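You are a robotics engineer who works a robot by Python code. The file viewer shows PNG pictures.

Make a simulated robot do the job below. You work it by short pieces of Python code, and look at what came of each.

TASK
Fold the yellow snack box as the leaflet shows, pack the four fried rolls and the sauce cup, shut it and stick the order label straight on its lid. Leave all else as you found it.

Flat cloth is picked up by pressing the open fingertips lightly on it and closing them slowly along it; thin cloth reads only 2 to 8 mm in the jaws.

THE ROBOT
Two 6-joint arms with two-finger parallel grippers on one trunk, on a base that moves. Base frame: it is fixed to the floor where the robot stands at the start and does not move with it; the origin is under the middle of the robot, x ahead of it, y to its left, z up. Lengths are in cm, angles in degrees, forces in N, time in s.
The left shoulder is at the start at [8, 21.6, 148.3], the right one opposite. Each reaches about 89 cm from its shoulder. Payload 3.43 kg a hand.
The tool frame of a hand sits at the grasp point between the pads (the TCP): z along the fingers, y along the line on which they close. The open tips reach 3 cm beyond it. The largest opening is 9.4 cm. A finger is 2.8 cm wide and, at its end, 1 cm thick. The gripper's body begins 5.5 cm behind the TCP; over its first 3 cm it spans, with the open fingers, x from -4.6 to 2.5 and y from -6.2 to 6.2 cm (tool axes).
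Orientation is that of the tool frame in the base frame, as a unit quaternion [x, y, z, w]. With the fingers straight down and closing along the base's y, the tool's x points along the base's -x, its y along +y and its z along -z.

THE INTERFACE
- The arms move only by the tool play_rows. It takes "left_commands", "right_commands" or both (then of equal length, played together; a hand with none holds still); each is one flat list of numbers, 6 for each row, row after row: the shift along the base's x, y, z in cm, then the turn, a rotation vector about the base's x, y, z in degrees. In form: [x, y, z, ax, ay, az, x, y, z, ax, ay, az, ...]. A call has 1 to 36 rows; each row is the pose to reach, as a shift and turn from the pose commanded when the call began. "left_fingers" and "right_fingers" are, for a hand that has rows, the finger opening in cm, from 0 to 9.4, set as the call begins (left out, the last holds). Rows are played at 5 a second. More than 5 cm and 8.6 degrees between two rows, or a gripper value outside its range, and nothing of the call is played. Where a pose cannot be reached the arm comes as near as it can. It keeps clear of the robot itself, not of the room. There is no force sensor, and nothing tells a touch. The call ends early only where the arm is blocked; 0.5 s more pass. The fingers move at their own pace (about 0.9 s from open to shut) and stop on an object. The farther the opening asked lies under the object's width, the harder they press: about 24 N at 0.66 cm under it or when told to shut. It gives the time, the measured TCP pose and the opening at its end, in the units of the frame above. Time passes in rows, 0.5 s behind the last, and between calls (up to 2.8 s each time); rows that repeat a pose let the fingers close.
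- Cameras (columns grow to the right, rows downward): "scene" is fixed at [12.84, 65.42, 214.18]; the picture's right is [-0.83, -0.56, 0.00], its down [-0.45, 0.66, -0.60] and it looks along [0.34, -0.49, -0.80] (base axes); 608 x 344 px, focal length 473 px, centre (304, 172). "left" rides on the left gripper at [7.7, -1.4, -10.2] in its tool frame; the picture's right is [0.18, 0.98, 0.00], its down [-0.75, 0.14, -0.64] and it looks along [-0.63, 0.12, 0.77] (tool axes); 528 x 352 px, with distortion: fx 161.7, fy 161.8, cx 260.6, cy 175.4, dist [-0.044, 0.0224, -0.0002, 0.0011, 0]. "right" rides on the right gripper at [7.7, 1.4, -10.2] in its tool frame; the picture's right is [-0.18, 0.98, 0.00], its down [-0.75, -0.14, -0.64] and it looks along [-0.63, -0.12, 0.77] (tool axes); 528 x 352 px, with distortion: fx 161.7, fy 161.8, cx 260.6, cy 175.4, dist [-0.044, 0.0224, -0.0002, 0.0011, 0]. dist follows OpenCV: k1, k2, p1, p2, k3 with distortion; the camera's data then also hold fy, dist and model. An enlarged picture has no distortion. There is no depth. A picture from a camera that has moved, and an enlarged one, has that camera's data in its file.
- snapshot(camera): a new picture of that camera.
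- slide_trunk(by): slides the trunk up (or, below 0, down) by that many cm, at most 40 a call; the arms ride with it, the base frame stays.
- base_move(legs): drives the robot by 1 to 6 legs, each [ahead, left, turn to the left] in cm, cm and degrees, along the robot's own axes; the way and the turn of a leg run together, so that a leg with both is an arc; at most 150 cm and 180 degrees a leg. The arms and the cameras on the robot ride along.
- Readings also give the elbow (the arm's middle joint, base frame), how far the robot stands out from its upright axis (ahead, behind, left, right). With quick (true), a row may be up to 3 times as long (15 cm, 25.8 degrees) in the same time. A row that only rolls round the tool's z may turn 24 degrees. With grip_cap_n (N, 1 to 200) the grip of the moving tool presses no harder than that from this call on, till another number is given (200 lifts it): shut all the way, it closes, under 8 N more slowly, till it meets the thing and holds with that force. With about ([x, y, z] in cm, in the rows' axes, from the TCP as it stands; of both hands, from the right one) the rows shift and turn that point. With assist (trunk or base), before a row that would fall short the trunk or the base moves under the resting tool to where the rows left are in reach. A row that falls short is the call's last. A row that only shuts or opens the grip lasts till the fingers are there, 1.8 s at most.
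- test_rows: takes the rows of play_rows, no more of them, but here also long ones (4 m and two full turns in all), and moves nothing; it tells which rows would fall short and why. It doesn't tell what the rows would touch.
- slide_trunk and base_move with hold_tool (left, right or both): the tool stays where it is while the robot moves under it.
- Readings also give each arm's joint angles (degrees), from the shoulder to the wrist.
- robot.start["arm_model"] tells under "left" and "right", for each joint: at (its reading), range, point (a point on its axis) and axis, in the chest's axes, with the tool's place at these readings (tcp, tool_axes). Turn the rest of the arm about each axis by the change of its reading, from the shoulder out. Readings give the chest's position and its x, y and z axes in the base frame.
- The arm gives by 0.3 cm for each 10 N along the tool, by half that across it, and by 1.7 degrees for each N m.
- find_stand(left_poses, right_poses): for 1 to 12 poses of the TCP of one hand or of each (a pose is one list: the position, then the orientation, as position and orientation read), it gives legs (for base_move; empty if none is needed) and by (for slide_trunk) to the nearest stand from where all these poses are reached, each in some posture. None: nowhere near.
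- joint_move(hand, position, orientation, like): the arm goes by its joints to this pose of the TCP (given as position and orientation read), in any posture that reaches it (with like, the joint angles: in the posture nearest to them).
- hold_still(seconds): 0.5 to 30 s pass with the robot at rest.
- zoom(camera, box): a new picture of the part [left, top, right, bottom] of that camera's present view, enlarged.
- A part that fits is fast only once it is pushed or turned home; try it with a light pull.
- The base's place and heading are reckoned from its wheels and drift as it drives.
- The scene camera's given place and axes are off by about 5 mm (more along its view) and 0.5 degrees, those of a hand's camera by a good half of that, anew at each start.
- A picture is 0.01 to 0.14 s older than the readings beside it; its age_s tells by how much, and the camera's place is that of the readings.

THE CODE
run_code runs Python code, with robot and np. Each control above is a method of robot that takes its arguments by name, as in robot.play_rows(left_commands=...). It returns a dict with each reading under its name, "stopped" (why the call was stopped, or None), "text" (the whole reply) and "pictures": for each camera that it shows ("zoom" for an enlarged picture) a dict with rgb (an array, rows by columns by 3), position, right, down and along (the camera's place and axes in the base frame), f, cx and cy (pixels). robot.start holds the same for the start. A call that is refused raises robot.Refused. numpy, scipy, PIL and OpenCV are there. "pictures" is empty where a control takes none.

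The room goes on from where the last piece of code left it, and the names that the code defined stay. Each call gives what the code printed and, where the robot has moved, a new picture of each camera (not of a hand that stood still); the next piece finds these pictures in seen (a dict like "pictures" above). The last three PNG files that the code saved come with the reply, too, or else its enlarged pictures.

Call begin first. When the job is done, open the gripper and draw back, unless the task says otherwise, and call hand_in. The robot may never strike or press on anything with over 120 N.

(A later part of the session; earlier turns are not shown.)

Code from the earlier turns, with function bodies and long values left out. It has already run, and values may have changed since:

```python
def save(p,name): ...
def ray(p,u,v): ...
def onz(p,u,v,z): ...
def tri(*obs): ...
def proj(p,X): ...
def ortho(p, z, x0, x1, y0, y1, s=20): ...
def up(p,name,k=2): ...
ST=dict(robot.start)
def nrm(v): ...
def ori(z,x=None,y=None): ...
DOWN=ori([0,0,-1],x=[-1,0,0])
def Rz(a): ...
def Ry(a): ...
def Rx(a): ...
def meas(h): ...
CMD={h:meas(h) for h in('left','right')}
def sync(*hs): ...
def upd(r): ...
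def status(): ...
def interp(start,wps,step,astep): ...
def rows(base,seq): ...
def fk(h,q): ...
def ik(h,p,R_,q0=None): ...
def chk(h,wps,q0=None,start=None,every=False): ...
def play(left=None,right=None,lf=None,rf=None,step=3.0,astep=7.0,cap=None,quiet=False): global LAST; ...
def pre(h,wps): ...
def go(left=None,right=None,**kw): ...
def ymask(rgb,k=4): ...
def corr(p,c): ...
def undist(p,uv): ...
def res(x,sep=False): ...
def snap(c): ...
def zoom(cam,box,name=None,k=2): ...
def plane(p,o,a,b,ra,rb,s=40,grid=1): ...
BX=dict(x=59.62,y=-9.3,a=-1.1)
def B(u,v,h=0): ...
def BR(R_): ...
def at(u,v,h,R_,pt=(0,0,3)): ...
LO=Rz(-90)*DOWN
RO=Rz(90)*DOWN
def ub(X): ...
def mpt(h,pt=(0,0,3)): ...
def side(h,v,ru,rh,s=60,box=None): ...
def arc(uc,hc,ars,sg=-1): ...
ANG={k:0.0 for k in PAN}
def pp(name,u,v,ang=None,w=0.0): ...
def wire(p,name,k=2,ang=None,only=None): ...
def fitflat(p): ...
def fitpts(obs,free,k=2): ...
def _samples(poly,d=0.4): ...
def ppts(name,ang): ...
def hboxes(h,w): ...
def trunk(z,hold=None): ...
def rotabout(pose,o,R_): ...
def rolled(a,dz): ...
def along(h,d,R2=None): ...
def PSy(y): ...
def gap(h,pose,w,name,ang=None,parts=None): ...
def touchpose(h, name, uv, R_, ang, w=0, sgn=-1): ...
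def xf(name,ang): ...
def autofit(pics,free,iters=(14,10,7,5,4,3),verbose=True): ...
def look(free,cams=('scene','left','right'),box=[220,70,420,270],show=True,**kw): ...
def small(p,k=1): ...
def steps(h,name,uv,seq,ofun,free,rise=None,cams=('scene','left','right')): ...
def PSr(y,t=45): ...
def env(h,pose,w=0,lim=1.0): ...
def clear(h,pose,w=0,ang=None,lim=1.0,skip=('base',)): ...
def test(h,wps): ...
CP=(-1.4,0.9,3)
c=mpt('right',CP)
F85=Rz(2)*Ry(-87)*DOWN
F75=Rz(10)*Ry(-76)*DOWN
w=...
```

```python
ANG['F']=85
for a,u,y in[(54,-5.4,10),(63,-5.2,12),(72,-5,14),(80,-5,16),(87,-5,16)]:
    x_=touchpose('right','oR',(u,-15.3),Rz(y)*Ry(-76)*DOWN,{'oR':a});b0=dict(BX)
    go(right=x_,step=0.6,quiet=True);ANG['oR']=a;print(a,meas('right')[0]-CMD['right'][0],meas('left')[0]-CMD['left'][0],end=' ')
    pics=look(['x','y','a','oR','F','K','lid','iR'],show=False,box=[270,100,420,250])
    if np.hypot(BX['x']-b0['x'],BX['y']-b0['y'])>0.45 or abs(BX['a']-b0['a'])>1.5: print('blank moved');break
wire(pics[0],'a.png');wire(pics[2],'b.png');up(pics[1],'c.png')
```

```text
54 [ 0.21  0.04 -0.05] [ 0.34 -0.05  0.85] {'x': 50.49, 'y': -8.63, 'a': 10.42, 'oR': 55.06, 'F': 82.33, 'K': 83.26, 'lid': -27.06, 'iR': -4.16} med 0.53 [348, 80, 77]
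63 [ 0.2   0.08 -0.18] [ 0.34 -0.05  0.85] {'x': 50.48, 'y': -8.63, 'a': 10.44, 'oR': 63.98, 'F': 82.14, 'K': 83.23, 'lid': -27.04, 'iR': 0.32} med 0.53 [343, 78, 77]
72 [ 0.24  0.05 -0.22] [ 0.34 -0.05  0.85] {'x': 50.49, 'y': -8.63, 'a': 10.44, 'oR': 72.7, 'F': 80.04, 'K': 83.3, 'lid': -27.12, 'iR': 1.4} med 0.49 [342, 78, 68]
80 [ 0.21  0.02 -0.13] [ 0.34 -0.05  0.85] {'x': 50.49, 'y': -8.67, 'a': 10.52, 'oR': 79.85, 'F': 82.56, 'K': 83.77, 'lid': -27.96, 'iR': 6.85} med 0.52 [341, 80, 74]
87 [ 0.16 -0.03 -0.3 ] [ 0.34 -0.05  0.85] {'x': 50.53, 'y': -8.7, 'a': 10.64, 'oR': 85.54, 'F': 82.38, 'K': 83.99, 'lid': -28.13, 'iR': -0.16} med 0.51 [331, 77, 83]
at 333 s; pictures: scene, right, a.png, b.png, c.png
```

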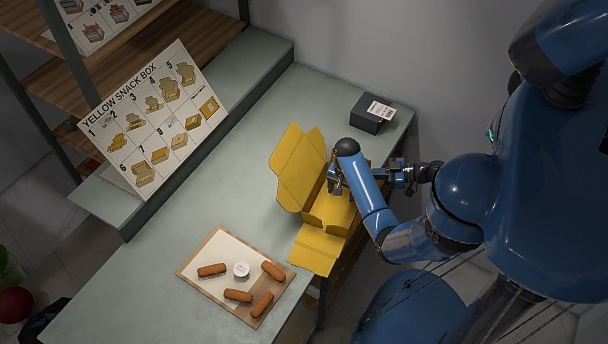

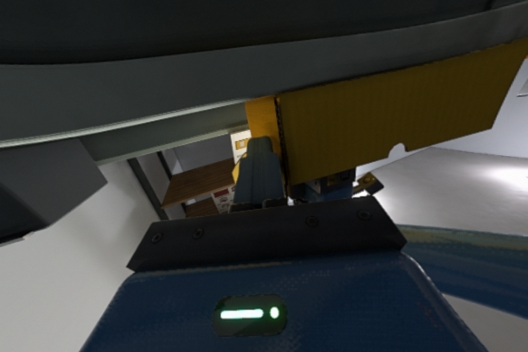

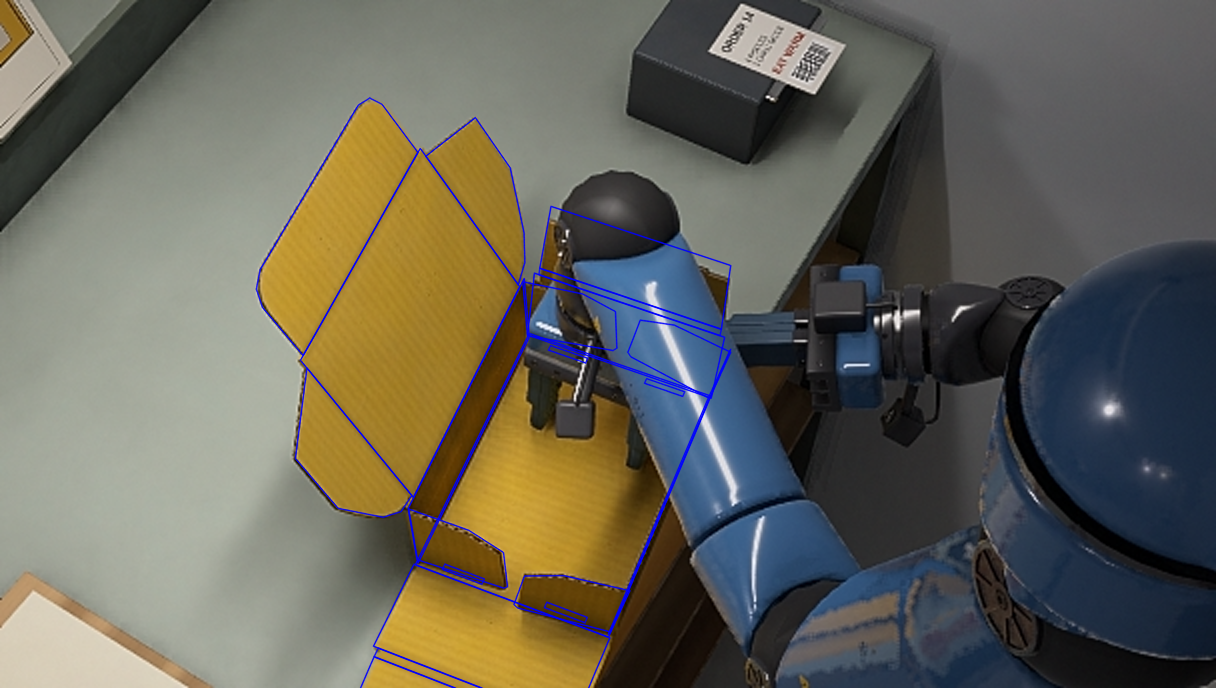

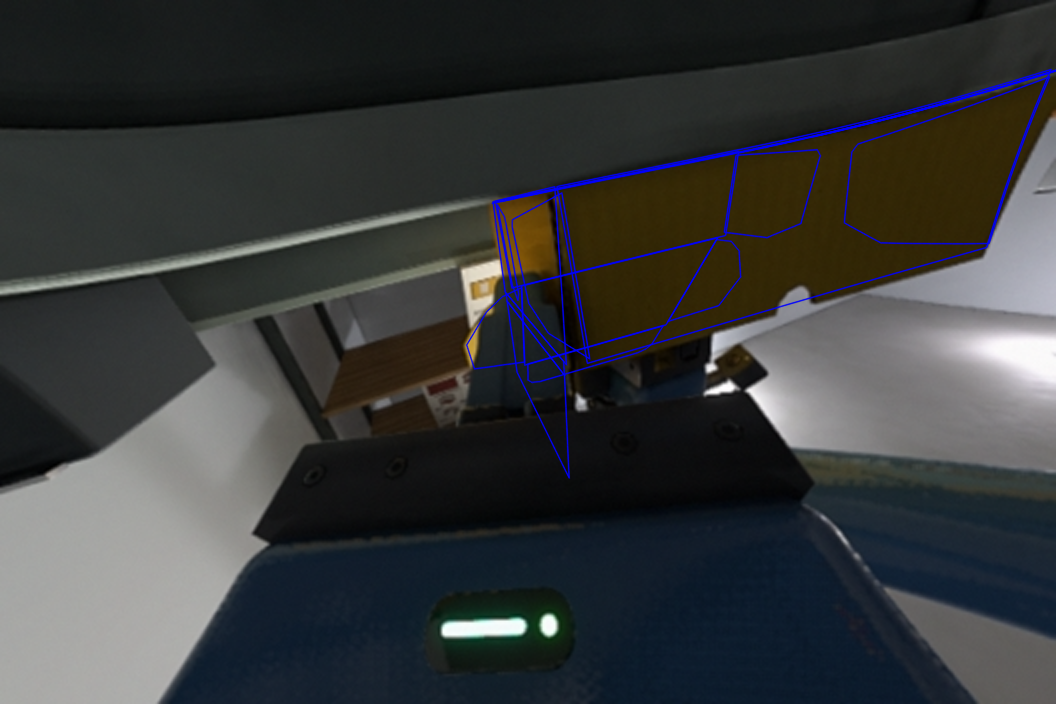

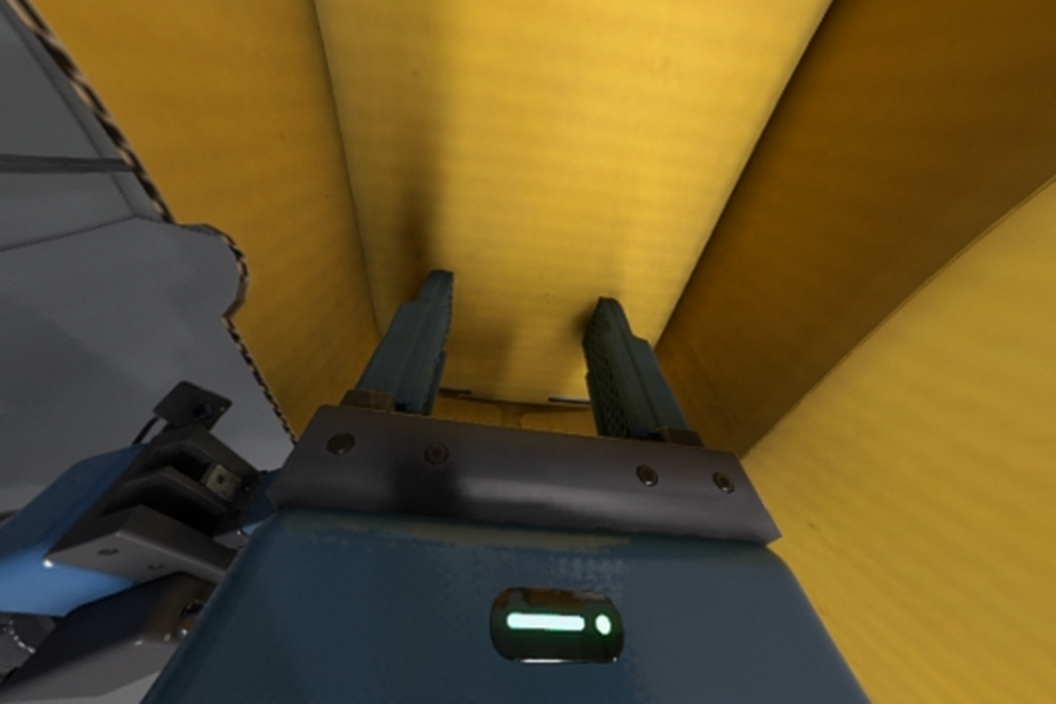

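```python
w=[touchpose('right','oR',(-5,-15.3),Rz(12)*Ry(-76)*DOWN,{'oR':a}) for a in(70,55,42)]
p_,R_=w[-1]
w+=[(p_+BR(Rz(0)).apply([-4.5,-0.5,0.5]),Rz(0)*BR(Rz(10)*Ry(-66)*DOWN)),at(-11,-15,9,Rz(0)*Ry(-50)*DOWN),at(-9,-15,17,Rz(-5)*Ry(-40)*DOWN)]
test('right',w);go(right=w,step=1.5,astep=4,quiet=True)
ANG.update(oR=48,iR=0)
pics=look(['x','y','a','oR','F','K','lid','iR','fR','kR'],box=[270,100,420,250])
```

```text
["right hand would fall short: row 4, 5, 6 (row 4: the arm would meet the robot's body; short by 3.4 cm and 7.0 degrees; the last pose is in reach with the trunk moved by 5.0 cm; with assist the robot looks for a place from which the rows are in reach)"]
PRECHECK
  right
  (array([ 42.5, -25.3, 103.3]), array([-12., -27.,   0., 147.,  -4., -80.,   5.]), 0.57)
Traceback (most recent call last):
  File "code74", line 5, in <module>
    test('right',w);go(right=w,step=1.5,astep=4,quiet=True)
                    ~~^^^^^^^^^^^^^^^^^^^^^^^^^^^^^^^^^^^^^
  File "code11", line 16, in go
    print('PRECHECK',h,*b[:3],sep='\n  ');raise RuntimeError('precheck')
                                          ^^^^^^^^^^^^^^^^^^^^^^^^^^^^^^
RuntimeError: precheck
at 333 s; pictures: scene
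```

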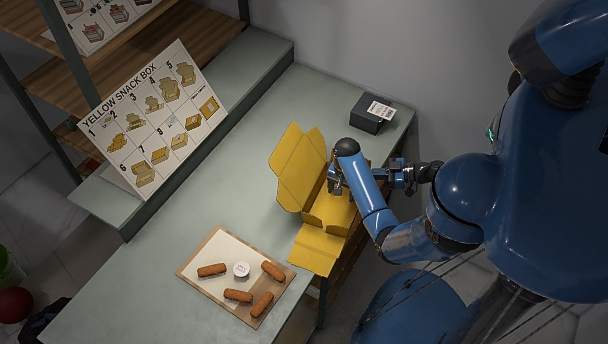

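```python
go(right=w[:3],step=1.2,quiet=True)
p_,R_=CMD['left'];go(left=(p_+[0,0,2.5],R_),quiet=True)
r=robot.base_move(legs=[[-7,0,0]],hold_tool='both');upd(r);print(r['text']);status();sync()
test('right',w[3:]);go(right=w[3:],step=1.5,astep=4,quiet=True)
ANG.update(oR=48,iR=0)
pics=look(['x','y','a','oR','F','K','lid','iR','fR','kR'],box=[270,100,420,250])
```

```text
time: 338.0
left_position: [50.6, -12.94, 89.26]
left_orientation: [0.66, 0.752, 0.004, -0.001]
left_grip_width: 6.51
left_joint angles: [-31.1, 25.5, 0.0, 73.0, -0.3, -98.6, -51.4]
left_elbow: [23.16, 3.28, 108.83]
right_position: [45.69, -25.83, 86.33]
right_orientation: [-0.155, 0.772, 0.122, 0.604]
right_grip_width: 0.02
right_joint angles: [10.4, -19.0, 0.0, 91.3, 91.6, -32.1, -100.8]
right_elbow: [-1.35, -28.2, 104.66]
trunk travel left (down, up): [-73.0, 11.0]
robot x, y, heading: [-0.74, -8.28, -0.3]
stands out: [56.8, 35.7, 36.5, 36.5]
chest position: [-0.99, -8.28, 139.76]
chest axes: [[1.0, -0.0019, 0.0], [0.0019, 1.0, 0.0002], [0.0, -0.0002, 1.0]]
left [ 50.6  -12.94  89.26] err [-0.1  -0.03  0.16] rot 0.5 w 6.51 q [-31.  26.   0.  73.  -0. -99. -51.]
right [ 45.69 -25.83  86.33] err [-0.08  0.03 -0.15] rot 0.2 w 0.02 q [  10.  -19.    0.   91.   92.  -32. -101.]
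['every row is in reach']
{'x': 50.39, 'y': -8.6, 'a': 10.54, 'oR': 48.6, 'F': 84.72, 'K': 82.28, 'lid': -25.7, 'iR': -0.52, 'fR': 83.17, 'kR': 87.1} med 0.51 [351, 94, 328]
at 342 s; pictures: scene, right, left, a.png, b.png, c.png
```

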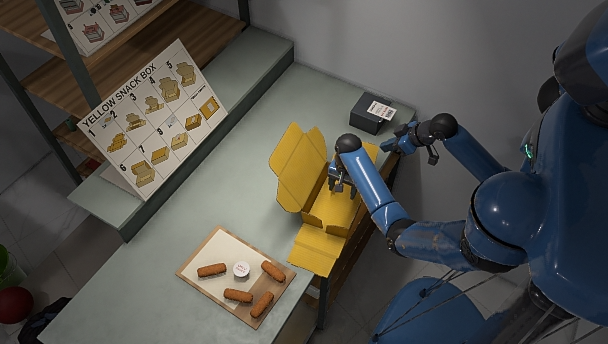

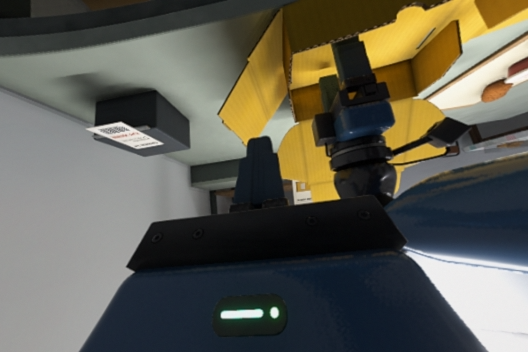

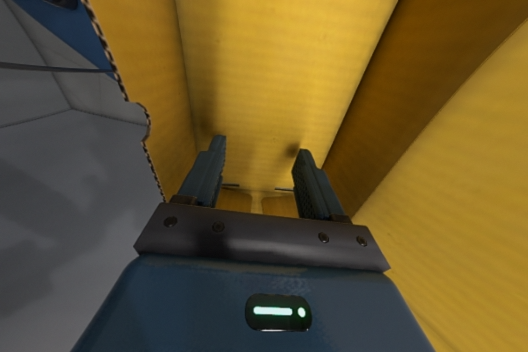

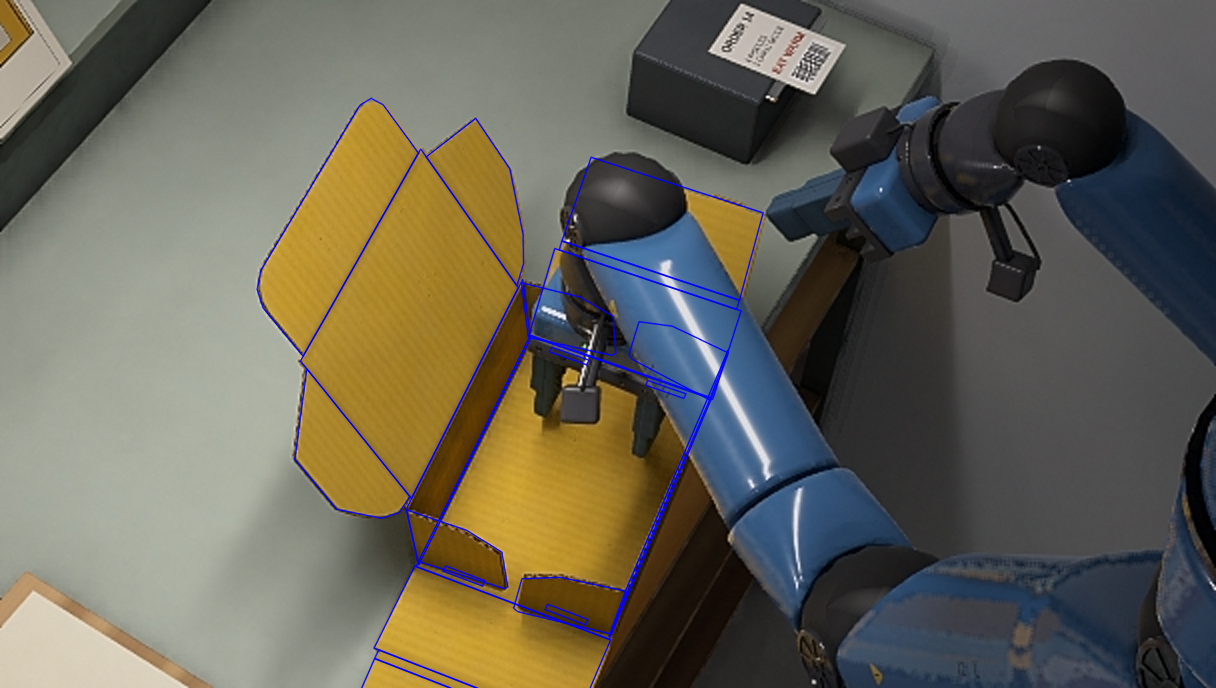

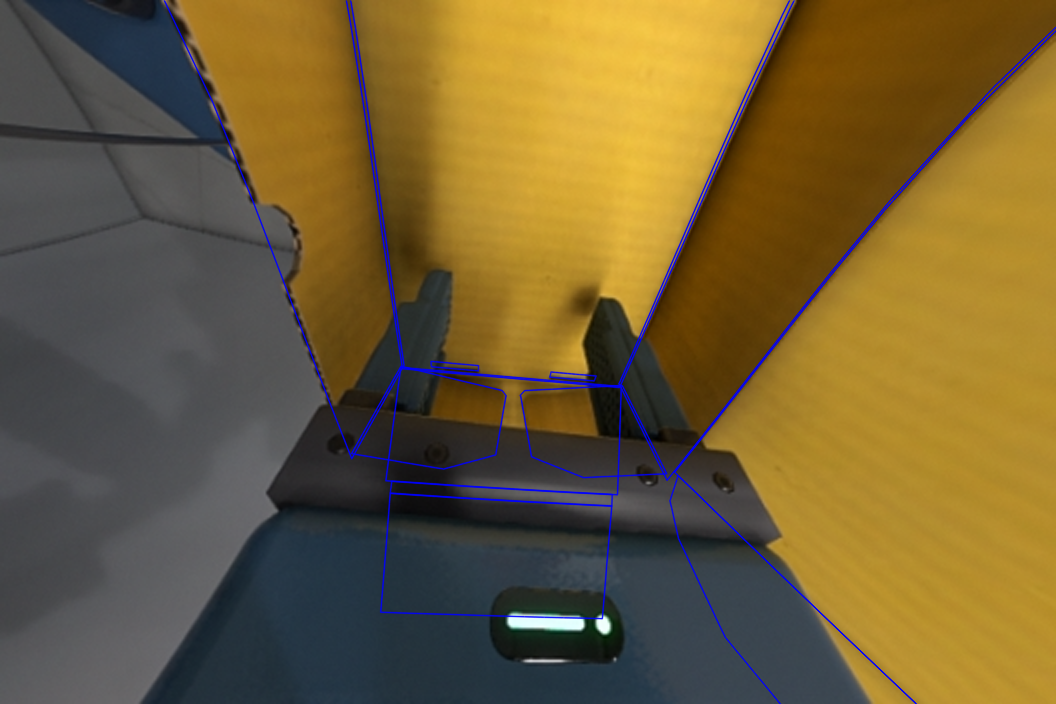

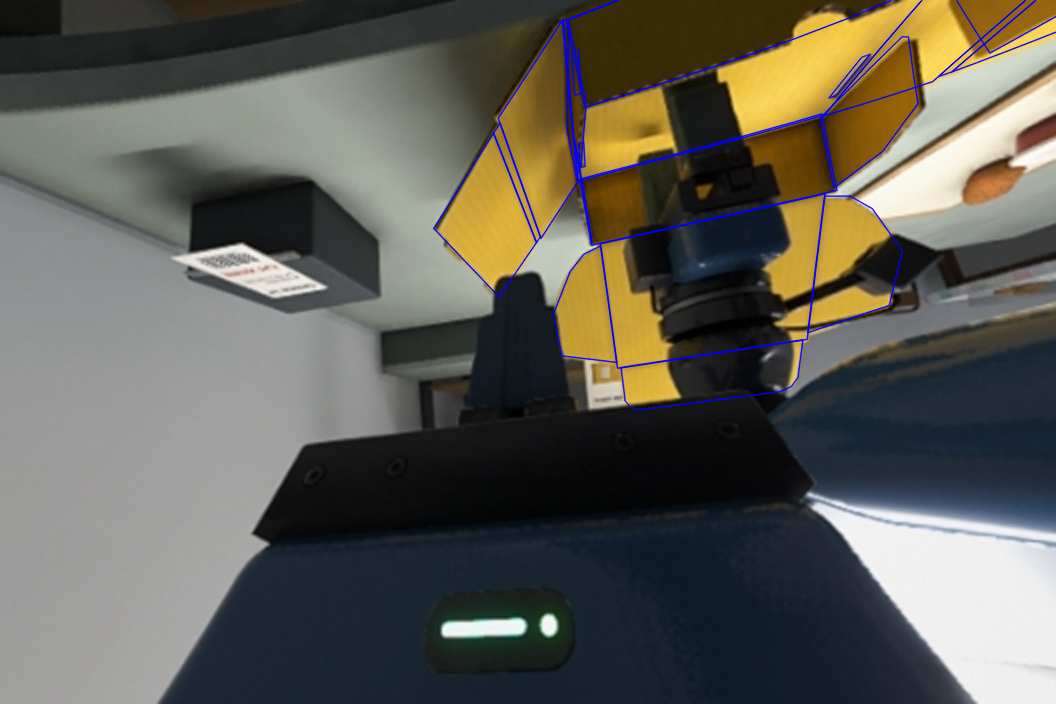

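```python
FL=Rz(-22)*Ry(-72)*DOWN
wl=[at(0,-3,10,Ry(-5)*LO),at(-2,8,13,Ry(-15)*Rz(-50)*DOWN),at(-8,16,12,Rz(-15)*Ry(-40)*DOWN),at(-10.5,16,4,Rz(-22)*Ry(-60)*DOWN)]
test('left',wl);go(left=wl,quiet=True)
wr=[at(-3,-6,16,Rz(20)*Ry(-30)*DOWN),at(0,2,11,Ry(-10)*Rz(70)*DOWN),at(0.6,4,3,RO)]
go(right=wr[:2],rf=6.5,lf=0,quiet=True);go(right=wr[2],quiet=True)
go(right=at(0.6,4,-0.4,RO),step=0.8)
look(['x','y','a'],box=[250,140,400,290],show=False)
wl=[at(-10,16,-2.8,FL),at(-6.2,16,-2.8,FL)]
seq=[(8,-6.2,-22),(20,-6.2,-22),(31,-6.2,-22),(42,-6.1,-22),(53,-5.9,-22),(63,-5.7,-22),(72,-5.5,-22),(80,-5.4,-22),(87,-5.4,-22)]
ws=[touchpose('left','oL',(u,15.5),Rz(y)*Ry(-72)*DOWN,{'oL':a}) for a,u,y in seq]
print([clear('left',x_,lim=1) for x_ in wl],[env('left',x_) for x_ in ws]);chk('left',wl+ws);test('left',wl+ws)
```

```text
['every row is in reach']
left [34.35  5.86 89.53] err [-0.24  0.13  0.03] rot 0.2 w 0.01 q [-21. -38.   0. 118. -23. -21.  27.]
right [50.37 -4.6  87.28] err [ 0.12 -0.04  0.68] rot 0.3 w 6.47 q [-30.  25.   0.  71.   0. -95. -70.]
{'x': 50.24, 'y': -8.59, 'a': 10.35} med 0.52 [338, 194, 51]
[[], ['tip+/oL 0.8', 'tip+/sL 0.9', 'fin+/oL 0.9', 'tip-/oL 0.9']] [[], [], [], [], [], [], [], [], []]
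left end q [-25. -30.   0. 107. -65. -14.  69.] worst 0.21 elbow [ -6.57  19.45 106.6 ] wrist [20.86  6.87 96.05]
["left hand would fall short: row 6, 7, 8, 9 (row 6: the arm can't take that pose from this posture; short by 0.6 cm and 0.0 degrees; another posture of the arm reaches the last pose; with assist the robot looks for a place from which the rows are in reach)"]
at 353 s; pictures: scene, right, left, 544_zoom.png
```

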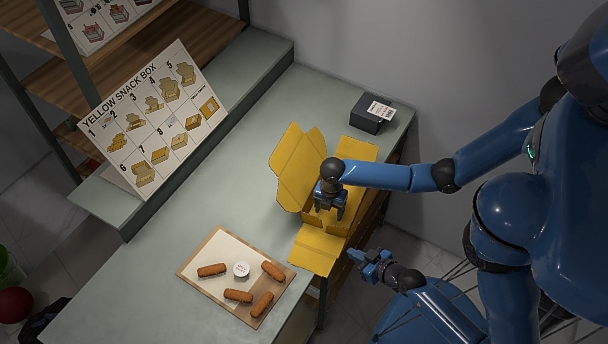

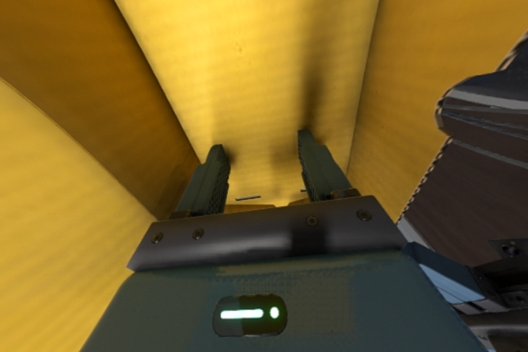

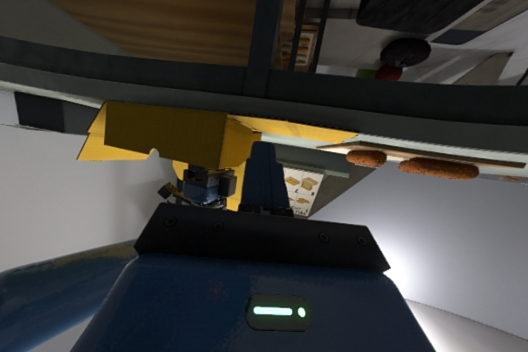

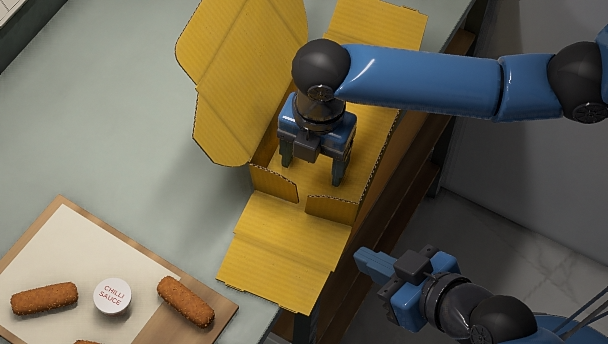

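```python
Y=-36;FL=Rz(Y)*Ry(-70)*DOWN
wl=[at(-10,16,-2.8,FL),at(-6.3,16,-2.8,FL)]
seq=[(8,-6.3),(20,-6.3),(31,-6.3),(42,-6.2),(53,-6),(63,-5.8),(72,-5.6),(80,-5.5),(87,-5.5)]
ws=[touchpose('left','oL',(u,15.5),FL,{'oL':a}) for a,u in seq]
print([clear('left',x_,lim=1) for x_ in wl],[env('left',x_) for x_ in ws]);chk('left',wl+ws,every=True);test('left',wl+ws)
```

```text
[[], ['tip+/oL 0.6', 'tip+/sL 0.7', 'tip+/iL 0.8', 'fin+/oL 0.7', 'fin+/sL 0.6', 'fin+/iL 0.6', 'tip-/oL 0.8', 'fin-/oL 1.0']] [[], [], [], [], [], [], [], [], []]
[34.79  6.15 85.86] [ -6. -36.   0. 107.  60. -13. -65.] 0.0
[34.98  6.57 82.23] [   9.  -31.    0.   94.   96.  -32. -110.] 0.0
[38.62  7.24 82.23] [   9.  -26.    0.   92.   91.  -32. -105.] 0.0
[38.67  6.97 83.83] [  8. -28.   0.  96.  87. -31. -99.] 0.0
[38.65  7.08 85.04] [  8. -28.   0.  99.  84. -32. -96.] 0.0
[38.67  6.98 86.05] [  8. -29.   0. 101.  81. -32. -92.] 0.0
[38.82  6.72 87.  ] [  7. -30.   0. 103.  78. -31. -89.] 0.0
[39.12  6.2  87.96] [  5. -30.   0. 105.  75. -29. -85.] 0.0
[39.43  5.62 88.67] [  3. -30.   0. 106.  72. -28. -81.] 0.0
[39.76  4.89 89.23] [ -0. -30.   0. 107.  69. -26. -76.] 0.0
[40.    4.16 89.6 ] [ -3. -29.   0. 108.  66. -23. -72.] 0.0
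[40.1   3.63 89.81] [ -5. -29.   0. 108.  63. -22. -69.] 0.0
left end q [ -5. -29.   0. 108.  63. -22. -69.] worst 0.0 elbow [ -7.63  14.52 106.5 ] wrist [22.73 11.96 96.82]
["left hand would fall short: row 1 (row 1: the arm can't take that pose from this posture; short by 4.4 cm and 11.0 degrees; another posture of the arm reaches the last pose; with assist the robot looks for a place from which the rows are in reach)"]
at 353 s; pictures: scene
```

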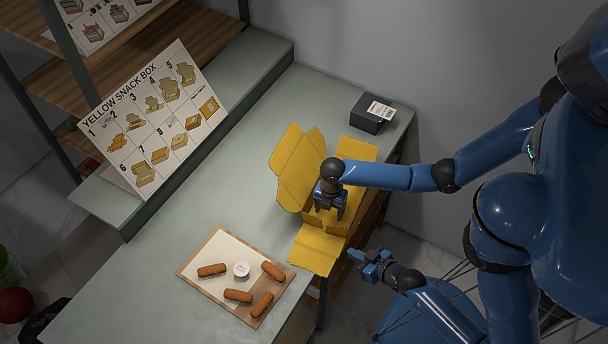

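```python
wl=[at(-10.5,16.5,4,Rz(Y)*Ry(-52)*DOWN),at(-10,16.5,-1,Rz(Y)*Ry(-60)*DOWN)]+wl
test('left',wl);go(left=wl,step=1.5,astep=3,quiet=True)
for a,u in seq:
    x_=touchpose('left','oL',(u,15.5),FL,{'oL':a});b0=dict(BX)
    go(left=x_,step=0.6,quiet=True);ANG['oL']=a;print(a,meas('left')[0]-CMD['left'][0],meas('right')[0]-CMD['right'][0],end=' ')
    pics=look(['x','y','a','oL','F','K','lid','fL','kL'],show=False,box=[250,140,400,290])
    if np.hypot(BX['x']-b0['x'],BX['y']-b0['y'])>0.45 or abs(BX['a']-b0['a'])>1.5: print('blank moved');break
wire(pics[0],'a.png');wire(pics[1],'b.png')
```

```text
['every row is in reach']
PRECHECK
  left
  (array([34.7,  6.3, 89.7]), array([ -8., -38.,   0., 120.,  18., -28., -22.]), 0.0)
Traceback (most recent call last):
  File "code78", line 3, in <module>
    test('left',wl);go(left=wl,step=1.5,astep=3,quiet=True)
                    ~~^^^^^^^^^^^^^^^^^^^^^^^^^^^^^^^^^^^^^
  File "code11", line 16, in go
    print('PRECHECK',h,*b[:3],sep='\n  ');raise RuntimeError('precheck')
                                          ^^^^^^^^^^^^^^^^^^^^^^^^^^^^^^
RuntimeError: precheck
at 353 s; pictures: scene
```

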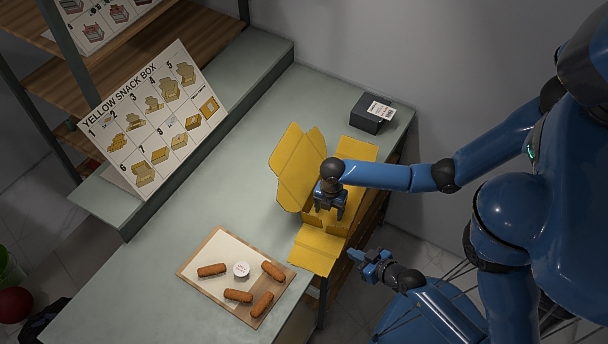

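```python
def pre(h,wps):
    if isinstance(wps,tuple): wps=[wps]
    q=np.array(ST[h+'_joint angles'],float);bad=[]
    for p,R_ in interp(CMD[h],wps,3,5):
        q2,e=ik(h,p,R_,q)
        if e>0.1 or np.abs(q2-q).max()>35: bad.append((np.round(p,1),np.round(q2),round(e,2)))
        q=q2
    return bad
go(left=wl,step=1.5,astep=3,quiet=True)
for a,u in seq:
    x_=touchpose('left','oL',(u,15.5),FL,{'oL':a});b0=dict(BX)
    go(left=x_,step=0.6,quiet=True);ANG['oL']=a;print(a,meas('left')[0]-CMD['left'][0],meas('right')[0]-CMD['right'][0],end=' ')
    pics=look(['x','y','a','oL','F','K','lid','fL','kL'],show=False,box=[250,140,400,290])
    if np.hypot(BX['x']-b0['x'],BX['y']-b0['y'])>0.45 or abs(BX['a']-b0['a'])>1.5: print('blank moved');break
wire(pics[0],'a.png');wire(pics[1],'b.png')
```

```text
8 [-0.17  0.08  0.03] [ 0.13 -0.03  0.68] {'x': 50.19, 'y': -8.61, 'a': 10.31, 'oL': 7.42, 'F': 85.1, 'K': 81.21, 'lid': -25.27, 'fL': 81.55, 'kL': 88.07} med 0.49 [312, 111, 56]
20 [-0.03 -0.04 -0.1 ] [ 0.14 -0.03  0.68] {'x': 50.24, 'y': -8.66, 'a': 10.38, 'oL': 19.07, 'F': 85.21, 'K': 81.43, 'lid': -25.59, 'fL': 80.95, 'kL': 87.5} med 0.48 [312, 131, 53]
31 [-0.05  0.08 -0.08] [ 0.15 -0.02  0.68] {'x': 50.22, 'y': -8.66, 'a': 10.32, 'oL': 28.7, 'F': 85.2, 'K': 81.19, 'lid': -25.35, 'fL': 80.62, 'kL': 87.38} med 0.50 [312, 124, 54]
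42 [-0.06 -0.04 -0.06] [ 0.17 -0.    0.68] {'x': 50.23, 'y': -8.65, 'a': 10.24, 'oL': 40.04, 'F': 85.07, 'K': 81.26, 'lid': -25.43, 'fL': 80.79, 'kL': 87.03} med 0.51 [350, 127, 71]
53 [-0.24 -0.06 -0.06] [0.16 0.01 0.68] {'x': 50.27, 'y': -8.66, 'a': 10.22, 'oL': 51.86, 'F': 84.11, 'K': 81.57, 'lid': -25.78, 'fL': 82.04, 'kL': 86.83} med 0.51 [349, 118, 69]
63 [-0.14  0.08  0.11] [0.17 0.01 0.68] {'x': 50.21, 'y': -8.52, 'a': 10.28, 'oL': 63.39, 'F': 84.96, 'K': 81.62, 'lid': -25.75, 'fL': 85.43, 'kL': 87.82} med 0.49 [341, 127, 72]
72 [-0.14  0.18 -0.01] [0.17 0.01 0.68] {'x': 50.24, 'y': -8.49, 'a': 10.12, 'oL': 70.84, 'F': 84.05, 'K': 81.17, 'lid': -24.76, 'fL': 73.87, 'kL': 82.99} med 0.60 [292, 155, 69]
80 [-0.19  0.11 -0.  ] [0.17 0.01 0.68] {'x': 50.04, 'y': -8.52, 'a': 10.15, 'oL': 78.17, 'F': 86.19, 'K': 79.46, 'lid': -23.01, 'fL': 45.54, 'kL': 240.09} med 0.61 [264, 173, 88]
87 [0.05 0.06 0.06] [0.17 0.01 0.68] {'x': 49.97, 'y': -8.58, 'a': 10.14, 'oL': 84.36, 'F': 86.76, 'K': 79.05, 'lid': -22.8, 'fL': 55.62, 'kL': 220.57} med 0.67 [268, 171, 89]
at 364 s; pictures: scene, left, a.png, b.png
```

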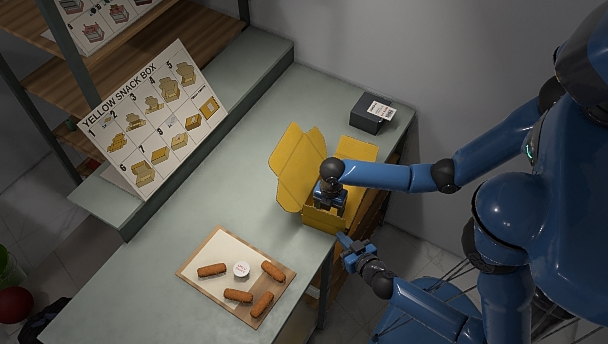

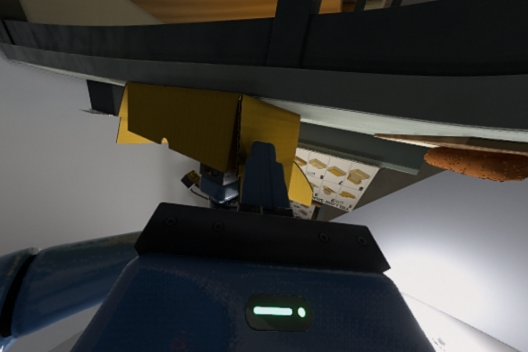

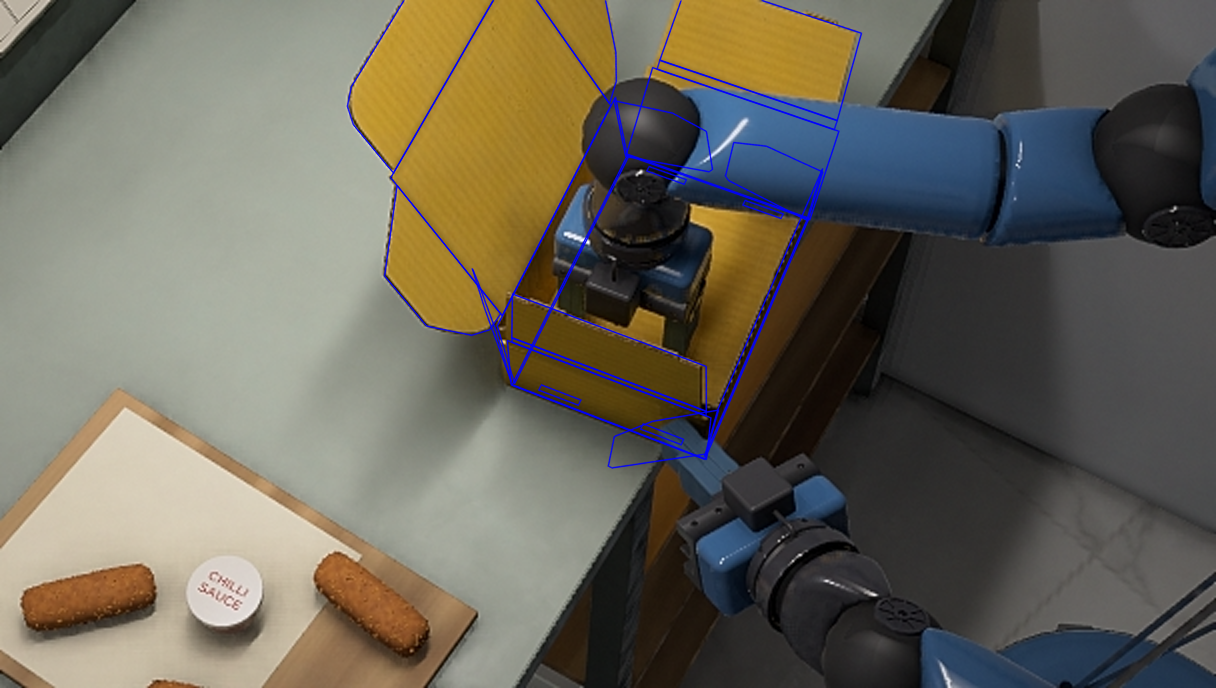

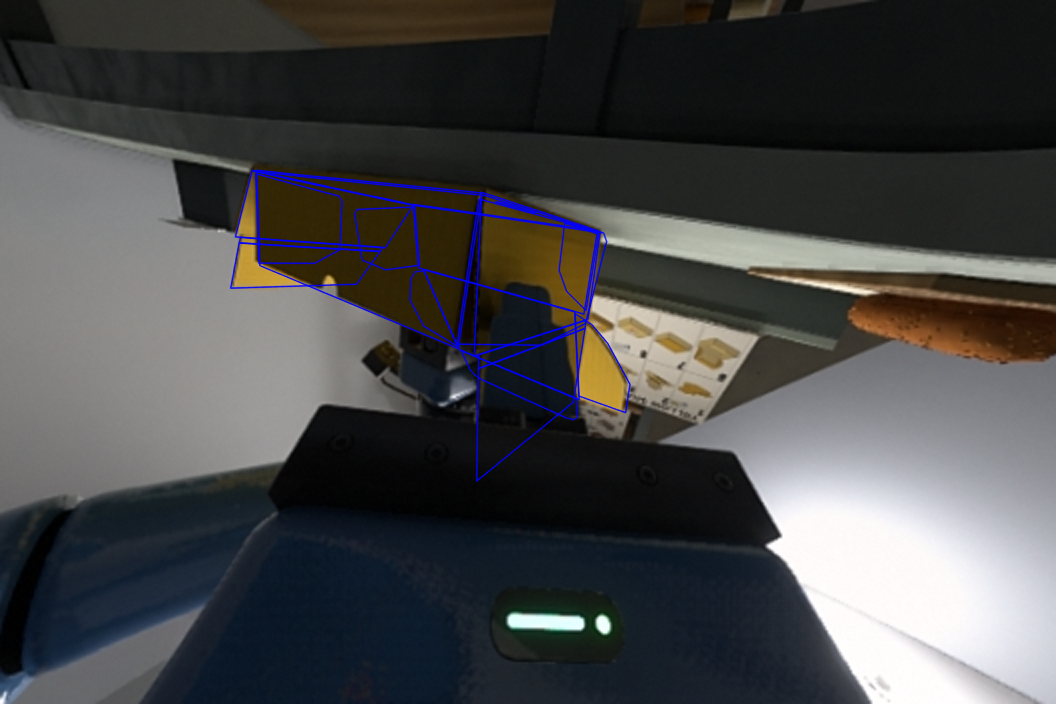

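```python
ANG.update(fL=85,kL=88,K=81.3,lid=-25.3,F=85);BX.update(x=50.22,y=-8.6,a=10.2)
w=[touchpose('left','oL',(-5.6,15.5),FL,{'oL':a}) for a in(70,55,42)]
p_,R_=w[-1]
w+=[(p_+R_.apply([0,0,-4]),Rz(0)*BR(Rz(Y)*Ry(-60)*DOWN)),at(-11,19,10,Rz(-30)*Ry(-45)*DOWN),at(-8,24,17,Rz(-25)*Ry(-35)*DOWN)]
go(left=w,step=1.5,astep=4,quiet=True);ANG['oL']=48
go(right=[at(0.6,4,9,RO),at(-7.7,-3,9,Ry(-6)*RO)],quiet=True)
go(rf=3,quiet=True)
look(['x','y','a','oL','oR','F','K','lid','fL','kL','fR','kR'],show=False,box=[235,90,435,290])
FG=Ry(-3)*RO
go(right=at(-7.4,-3,4.3,FG),step=1.5,quiet=True);go(rf=0,quiet=True)
BX.update(x=53.5,y=-8.5,a=0)
go(right=at(-7.4,-3,4.3,FG),step=0.7,astep=2)
go(rf=3,quiet=True);go(right=[at(-7.6,-3,9,FG),at(-4,-14,17,Rz(45)*Ry(-0)*DOWN*Ry(0))][:1],quiet=True)
look(['x','y','a','oL','oR','F','K','lid','fL','kL','fR','kR'],box=[235,90,435,290]);
```

```text
{'x': 50.3, 'y': -8.7, 'a': 10.22, 'oL': 47.84, 'oR': 48.47, 'F': 82.27, 'K': 83.67, 'lid': -28.75, 'fL': 79.16, 'kL': 87.84, 'fR': 85.15, 'kR': 86.06} med 0.55 [477, 392, 283]
left [ 36.53  14.15 103.43] err [ 0.1   0.11 -0.03] rot 0.3 w 0.01 q [ 12. -21.   0. 147.  16. -94. -22.]
right [ 46.02 -11.38  91.29] err [ 0.08  0.12 -0.01] rot 0.2 w 0.62 q [ -26.   12.    0.   97.   -2. -106.  -65.]
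{'x': 53.6, 'y': -8.55, 'a': -0.26, 'oL': 47.06, 'oR': 50.44, 'F': 84.65, 'K': 82.01, 'lid': -26.0, 'fL': 81.53, 'kL': 86.66, 'fR': 85.24, 'kR': 86.26} med 0.51 [475, 403, 289]
at 377 s; pictures: scene, right, left, a.png, b.png, c.png
```

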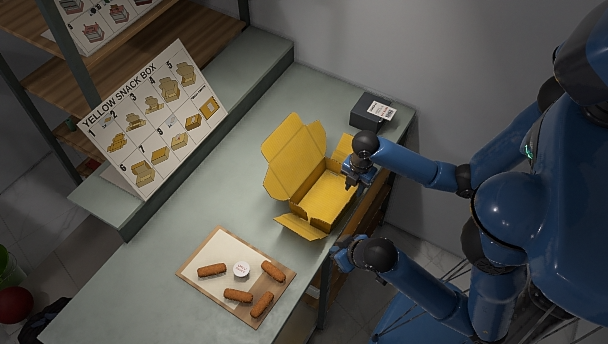

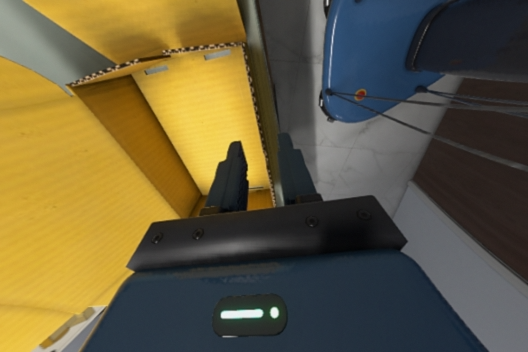

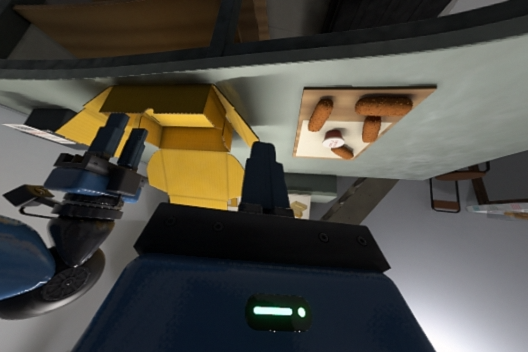

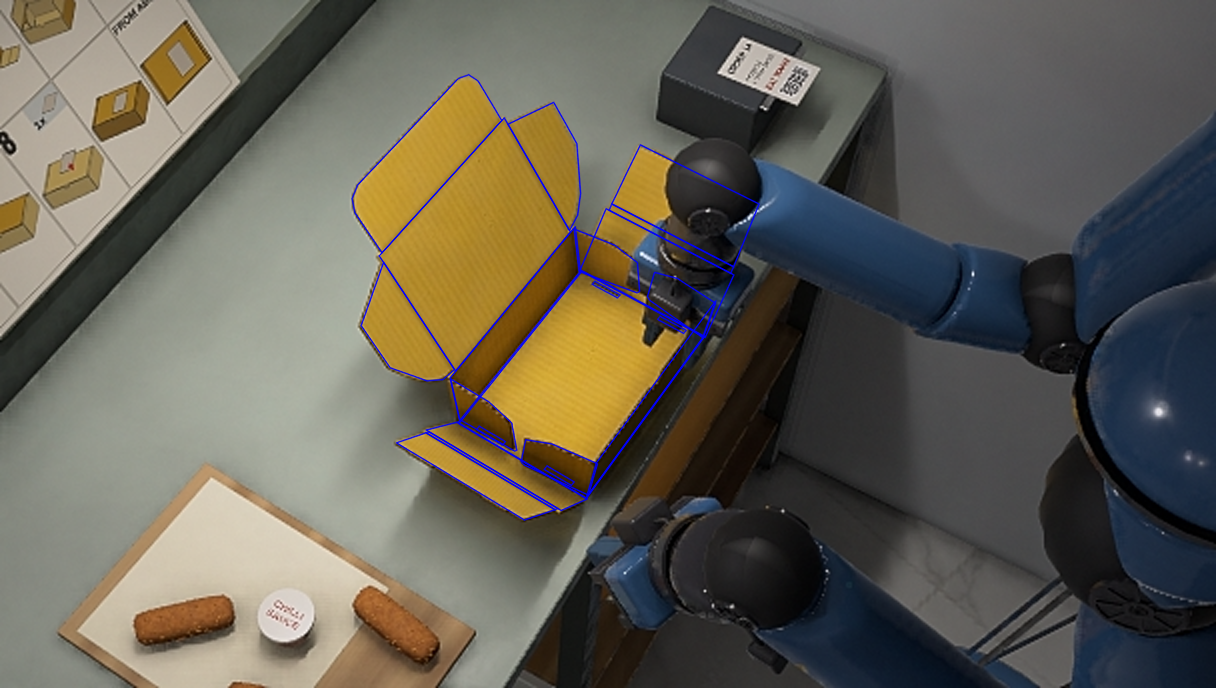

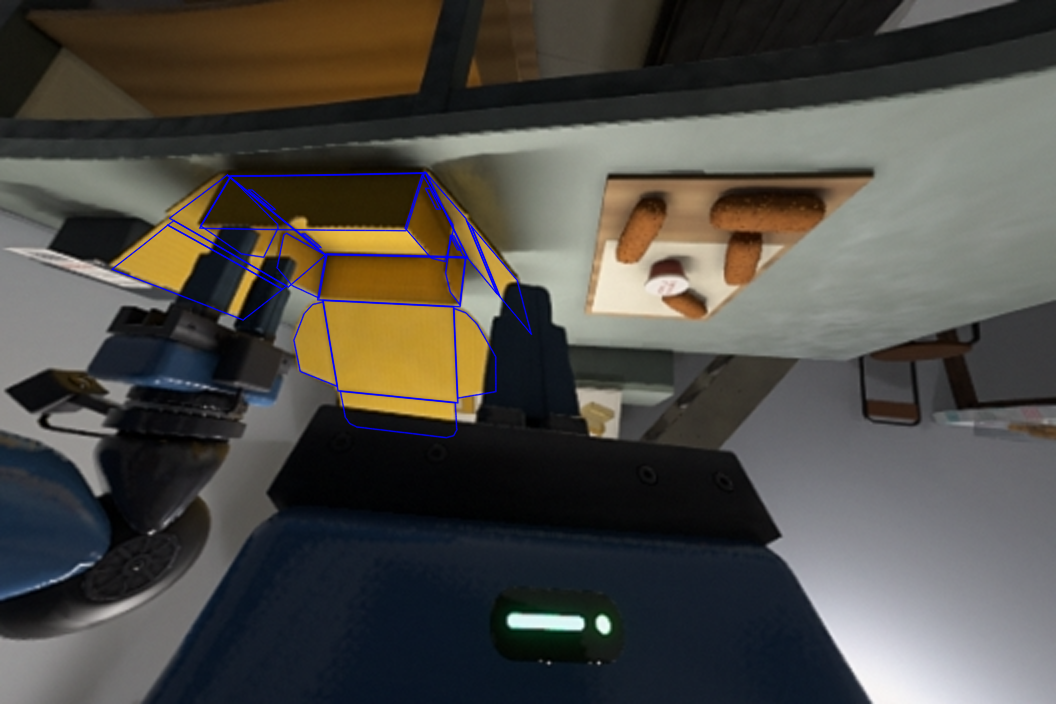

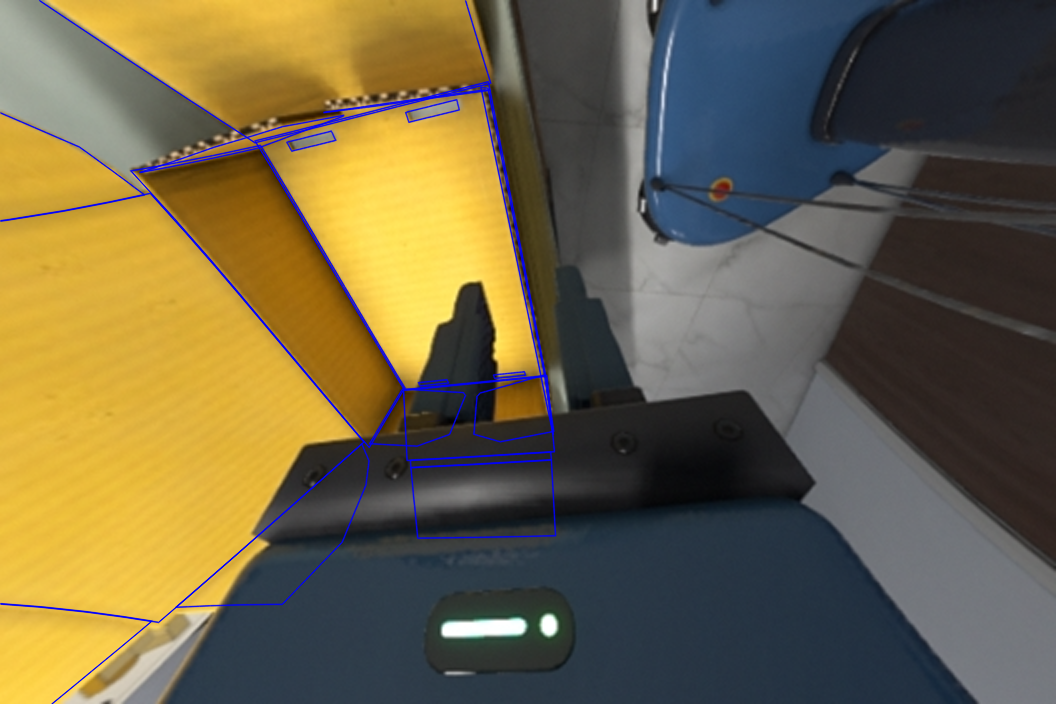

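```python
trunk(144.5,'both')
go(right=[at(-3,-3,9,RO),at(0.6,-3.2,6,RO)],quiet=True);go(right=at(0.6,-3.2,2,RO),rf=6.5,quiet=True)
go(right=at(0.6,-3.2,-0.4,RO),step=0.8)
def rollpose(S,o,th,tau,w,d=4.2,u=0,extra=0.15,ry=0):
    sg=1 if S=='L' else -1;h='left' if S=='L' else 'right'
    a=dict(ANG);a.update({'o'+S:o,'s'+S:th/2,'i'+S:th/2});R_=Ry(ry)*Rx(-sg*tau)*DOWN
    X=pp('i'+S,u,sg*(18.35+d),a);n=-(pp('i'+S,u,sg*(18.35+d),a,1.0)-X)
    pt=(0,-sg*(w/2+0.47),3);f='-' if S=='L' else '+';k=2.5
    for _ in range(7): k-=gap(h,at(*(X+n*k),R_,pt),w,'i'+S,a,('tip'+f,'fin'+f))[0]-extra
    return at(*(X+n*k),R_,pt),a
PLAN=[(45,0,50,5.6),(55,15,44,5.6),(65,22,37,5.6),(76,26,30,5.6),(88,30,22,5.6),(90,45,15,5.6),(90,60,10,5.6),(90,75,5,5.6),(90,90,3,5.6),(90,102,2,5.4),(90,114,1,5.0)]
ws=[]
for o,th,tau,w_ in PLAN:
    x_,a=rollpose('L',o,th,tau,w_);ws.append(x_)
    print(o,th,ub(x_[0]+x_[1].apply([0,-w_/2,3])),ub(x_[0]+x_[1].apply([0,w_/2,3])),clear('left',x_,w_,ang=a,lim=0.7))
app=[at(-4,28,16,Rz(-10)*Ry(-20)*Rx(-25)*DOWN),(ws[0][0]+[0,4,1],ws[0][1])]
print([clear('left',x_,5.6) for x_ in app]);chk('left',app+ws);test('left',app+ws)
```

```text
chest [-1.05, -8.17, 144.46]
left [ 36.3   14.22 103.57] err [-0.13  0.18  0.11] rot 0.4 w 0.01 q [ 12. -25.   0. 140.  16. -84. -24.]
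right [ 54.3  -11.41  87.38] err [0.11 0.35 0.78] rot 0.1 w 6.52 q [-21.  26.   0.  59.   0. -86. -69.]
45 0 [ 0.   19.9   7.58] [ 0.   23.5   3.29] ['tip-/iL 0.2', 'fin-/iL 0.6', 'fin+/food 0.5']
55 15 [-0.   17.45  9.76] [ 0.   21.48  5.87] ['tip-/iL 0.1']
65 22 [-0.   15.07 10.91] [-0.   19.54  7.54] ['tip-/iL 0.2']
76 26 [ 0.   12.53 11.49] [ 0.   17.38  8.69] ['tip-/iL 0.2']
88 30 [-0.    9.73 11.44] [-0.   14.93  9.34] ['tip-/iL 0.2']
90 45 [ 0.    8.26 10.78] [ 0.   13.66  9.33] ['tip-/iL 0.2']
90 60 [-0.    7.41  9.94] [-0.   12.92  8.97] ['tip-/iL 0.2']
90 75 [-0.    6.81  8.89] [-0.   12.39  8.4 ] ['tip-/iL 0.2']
90 90 [0.   6.52 7.73] [-0.   12.12  7.44] ['tip-/iL 0.1']
90 102 [0.   6.5  6.86] [ 0.   11.9   6.67] ['tip-/iL 0.2']
90 114 [-0.    6.64  6.01] [-0.   11.64  5.92] ['tip+/fL 0.1', 'tip+/kL 0.6', 'tip-/iL 0.2']
[[], ['tip+/food -0.5', 'fin+/food 0.6']]
left end q [-15.  21.   0.  78.   1. -99.  15.] worst 0.0 elbow [ 22.79   9.21 111.9 ] wrist [ 53.65   1.   113.46]
['every row is in reach']
at 382 s; pictures: scene, right
```

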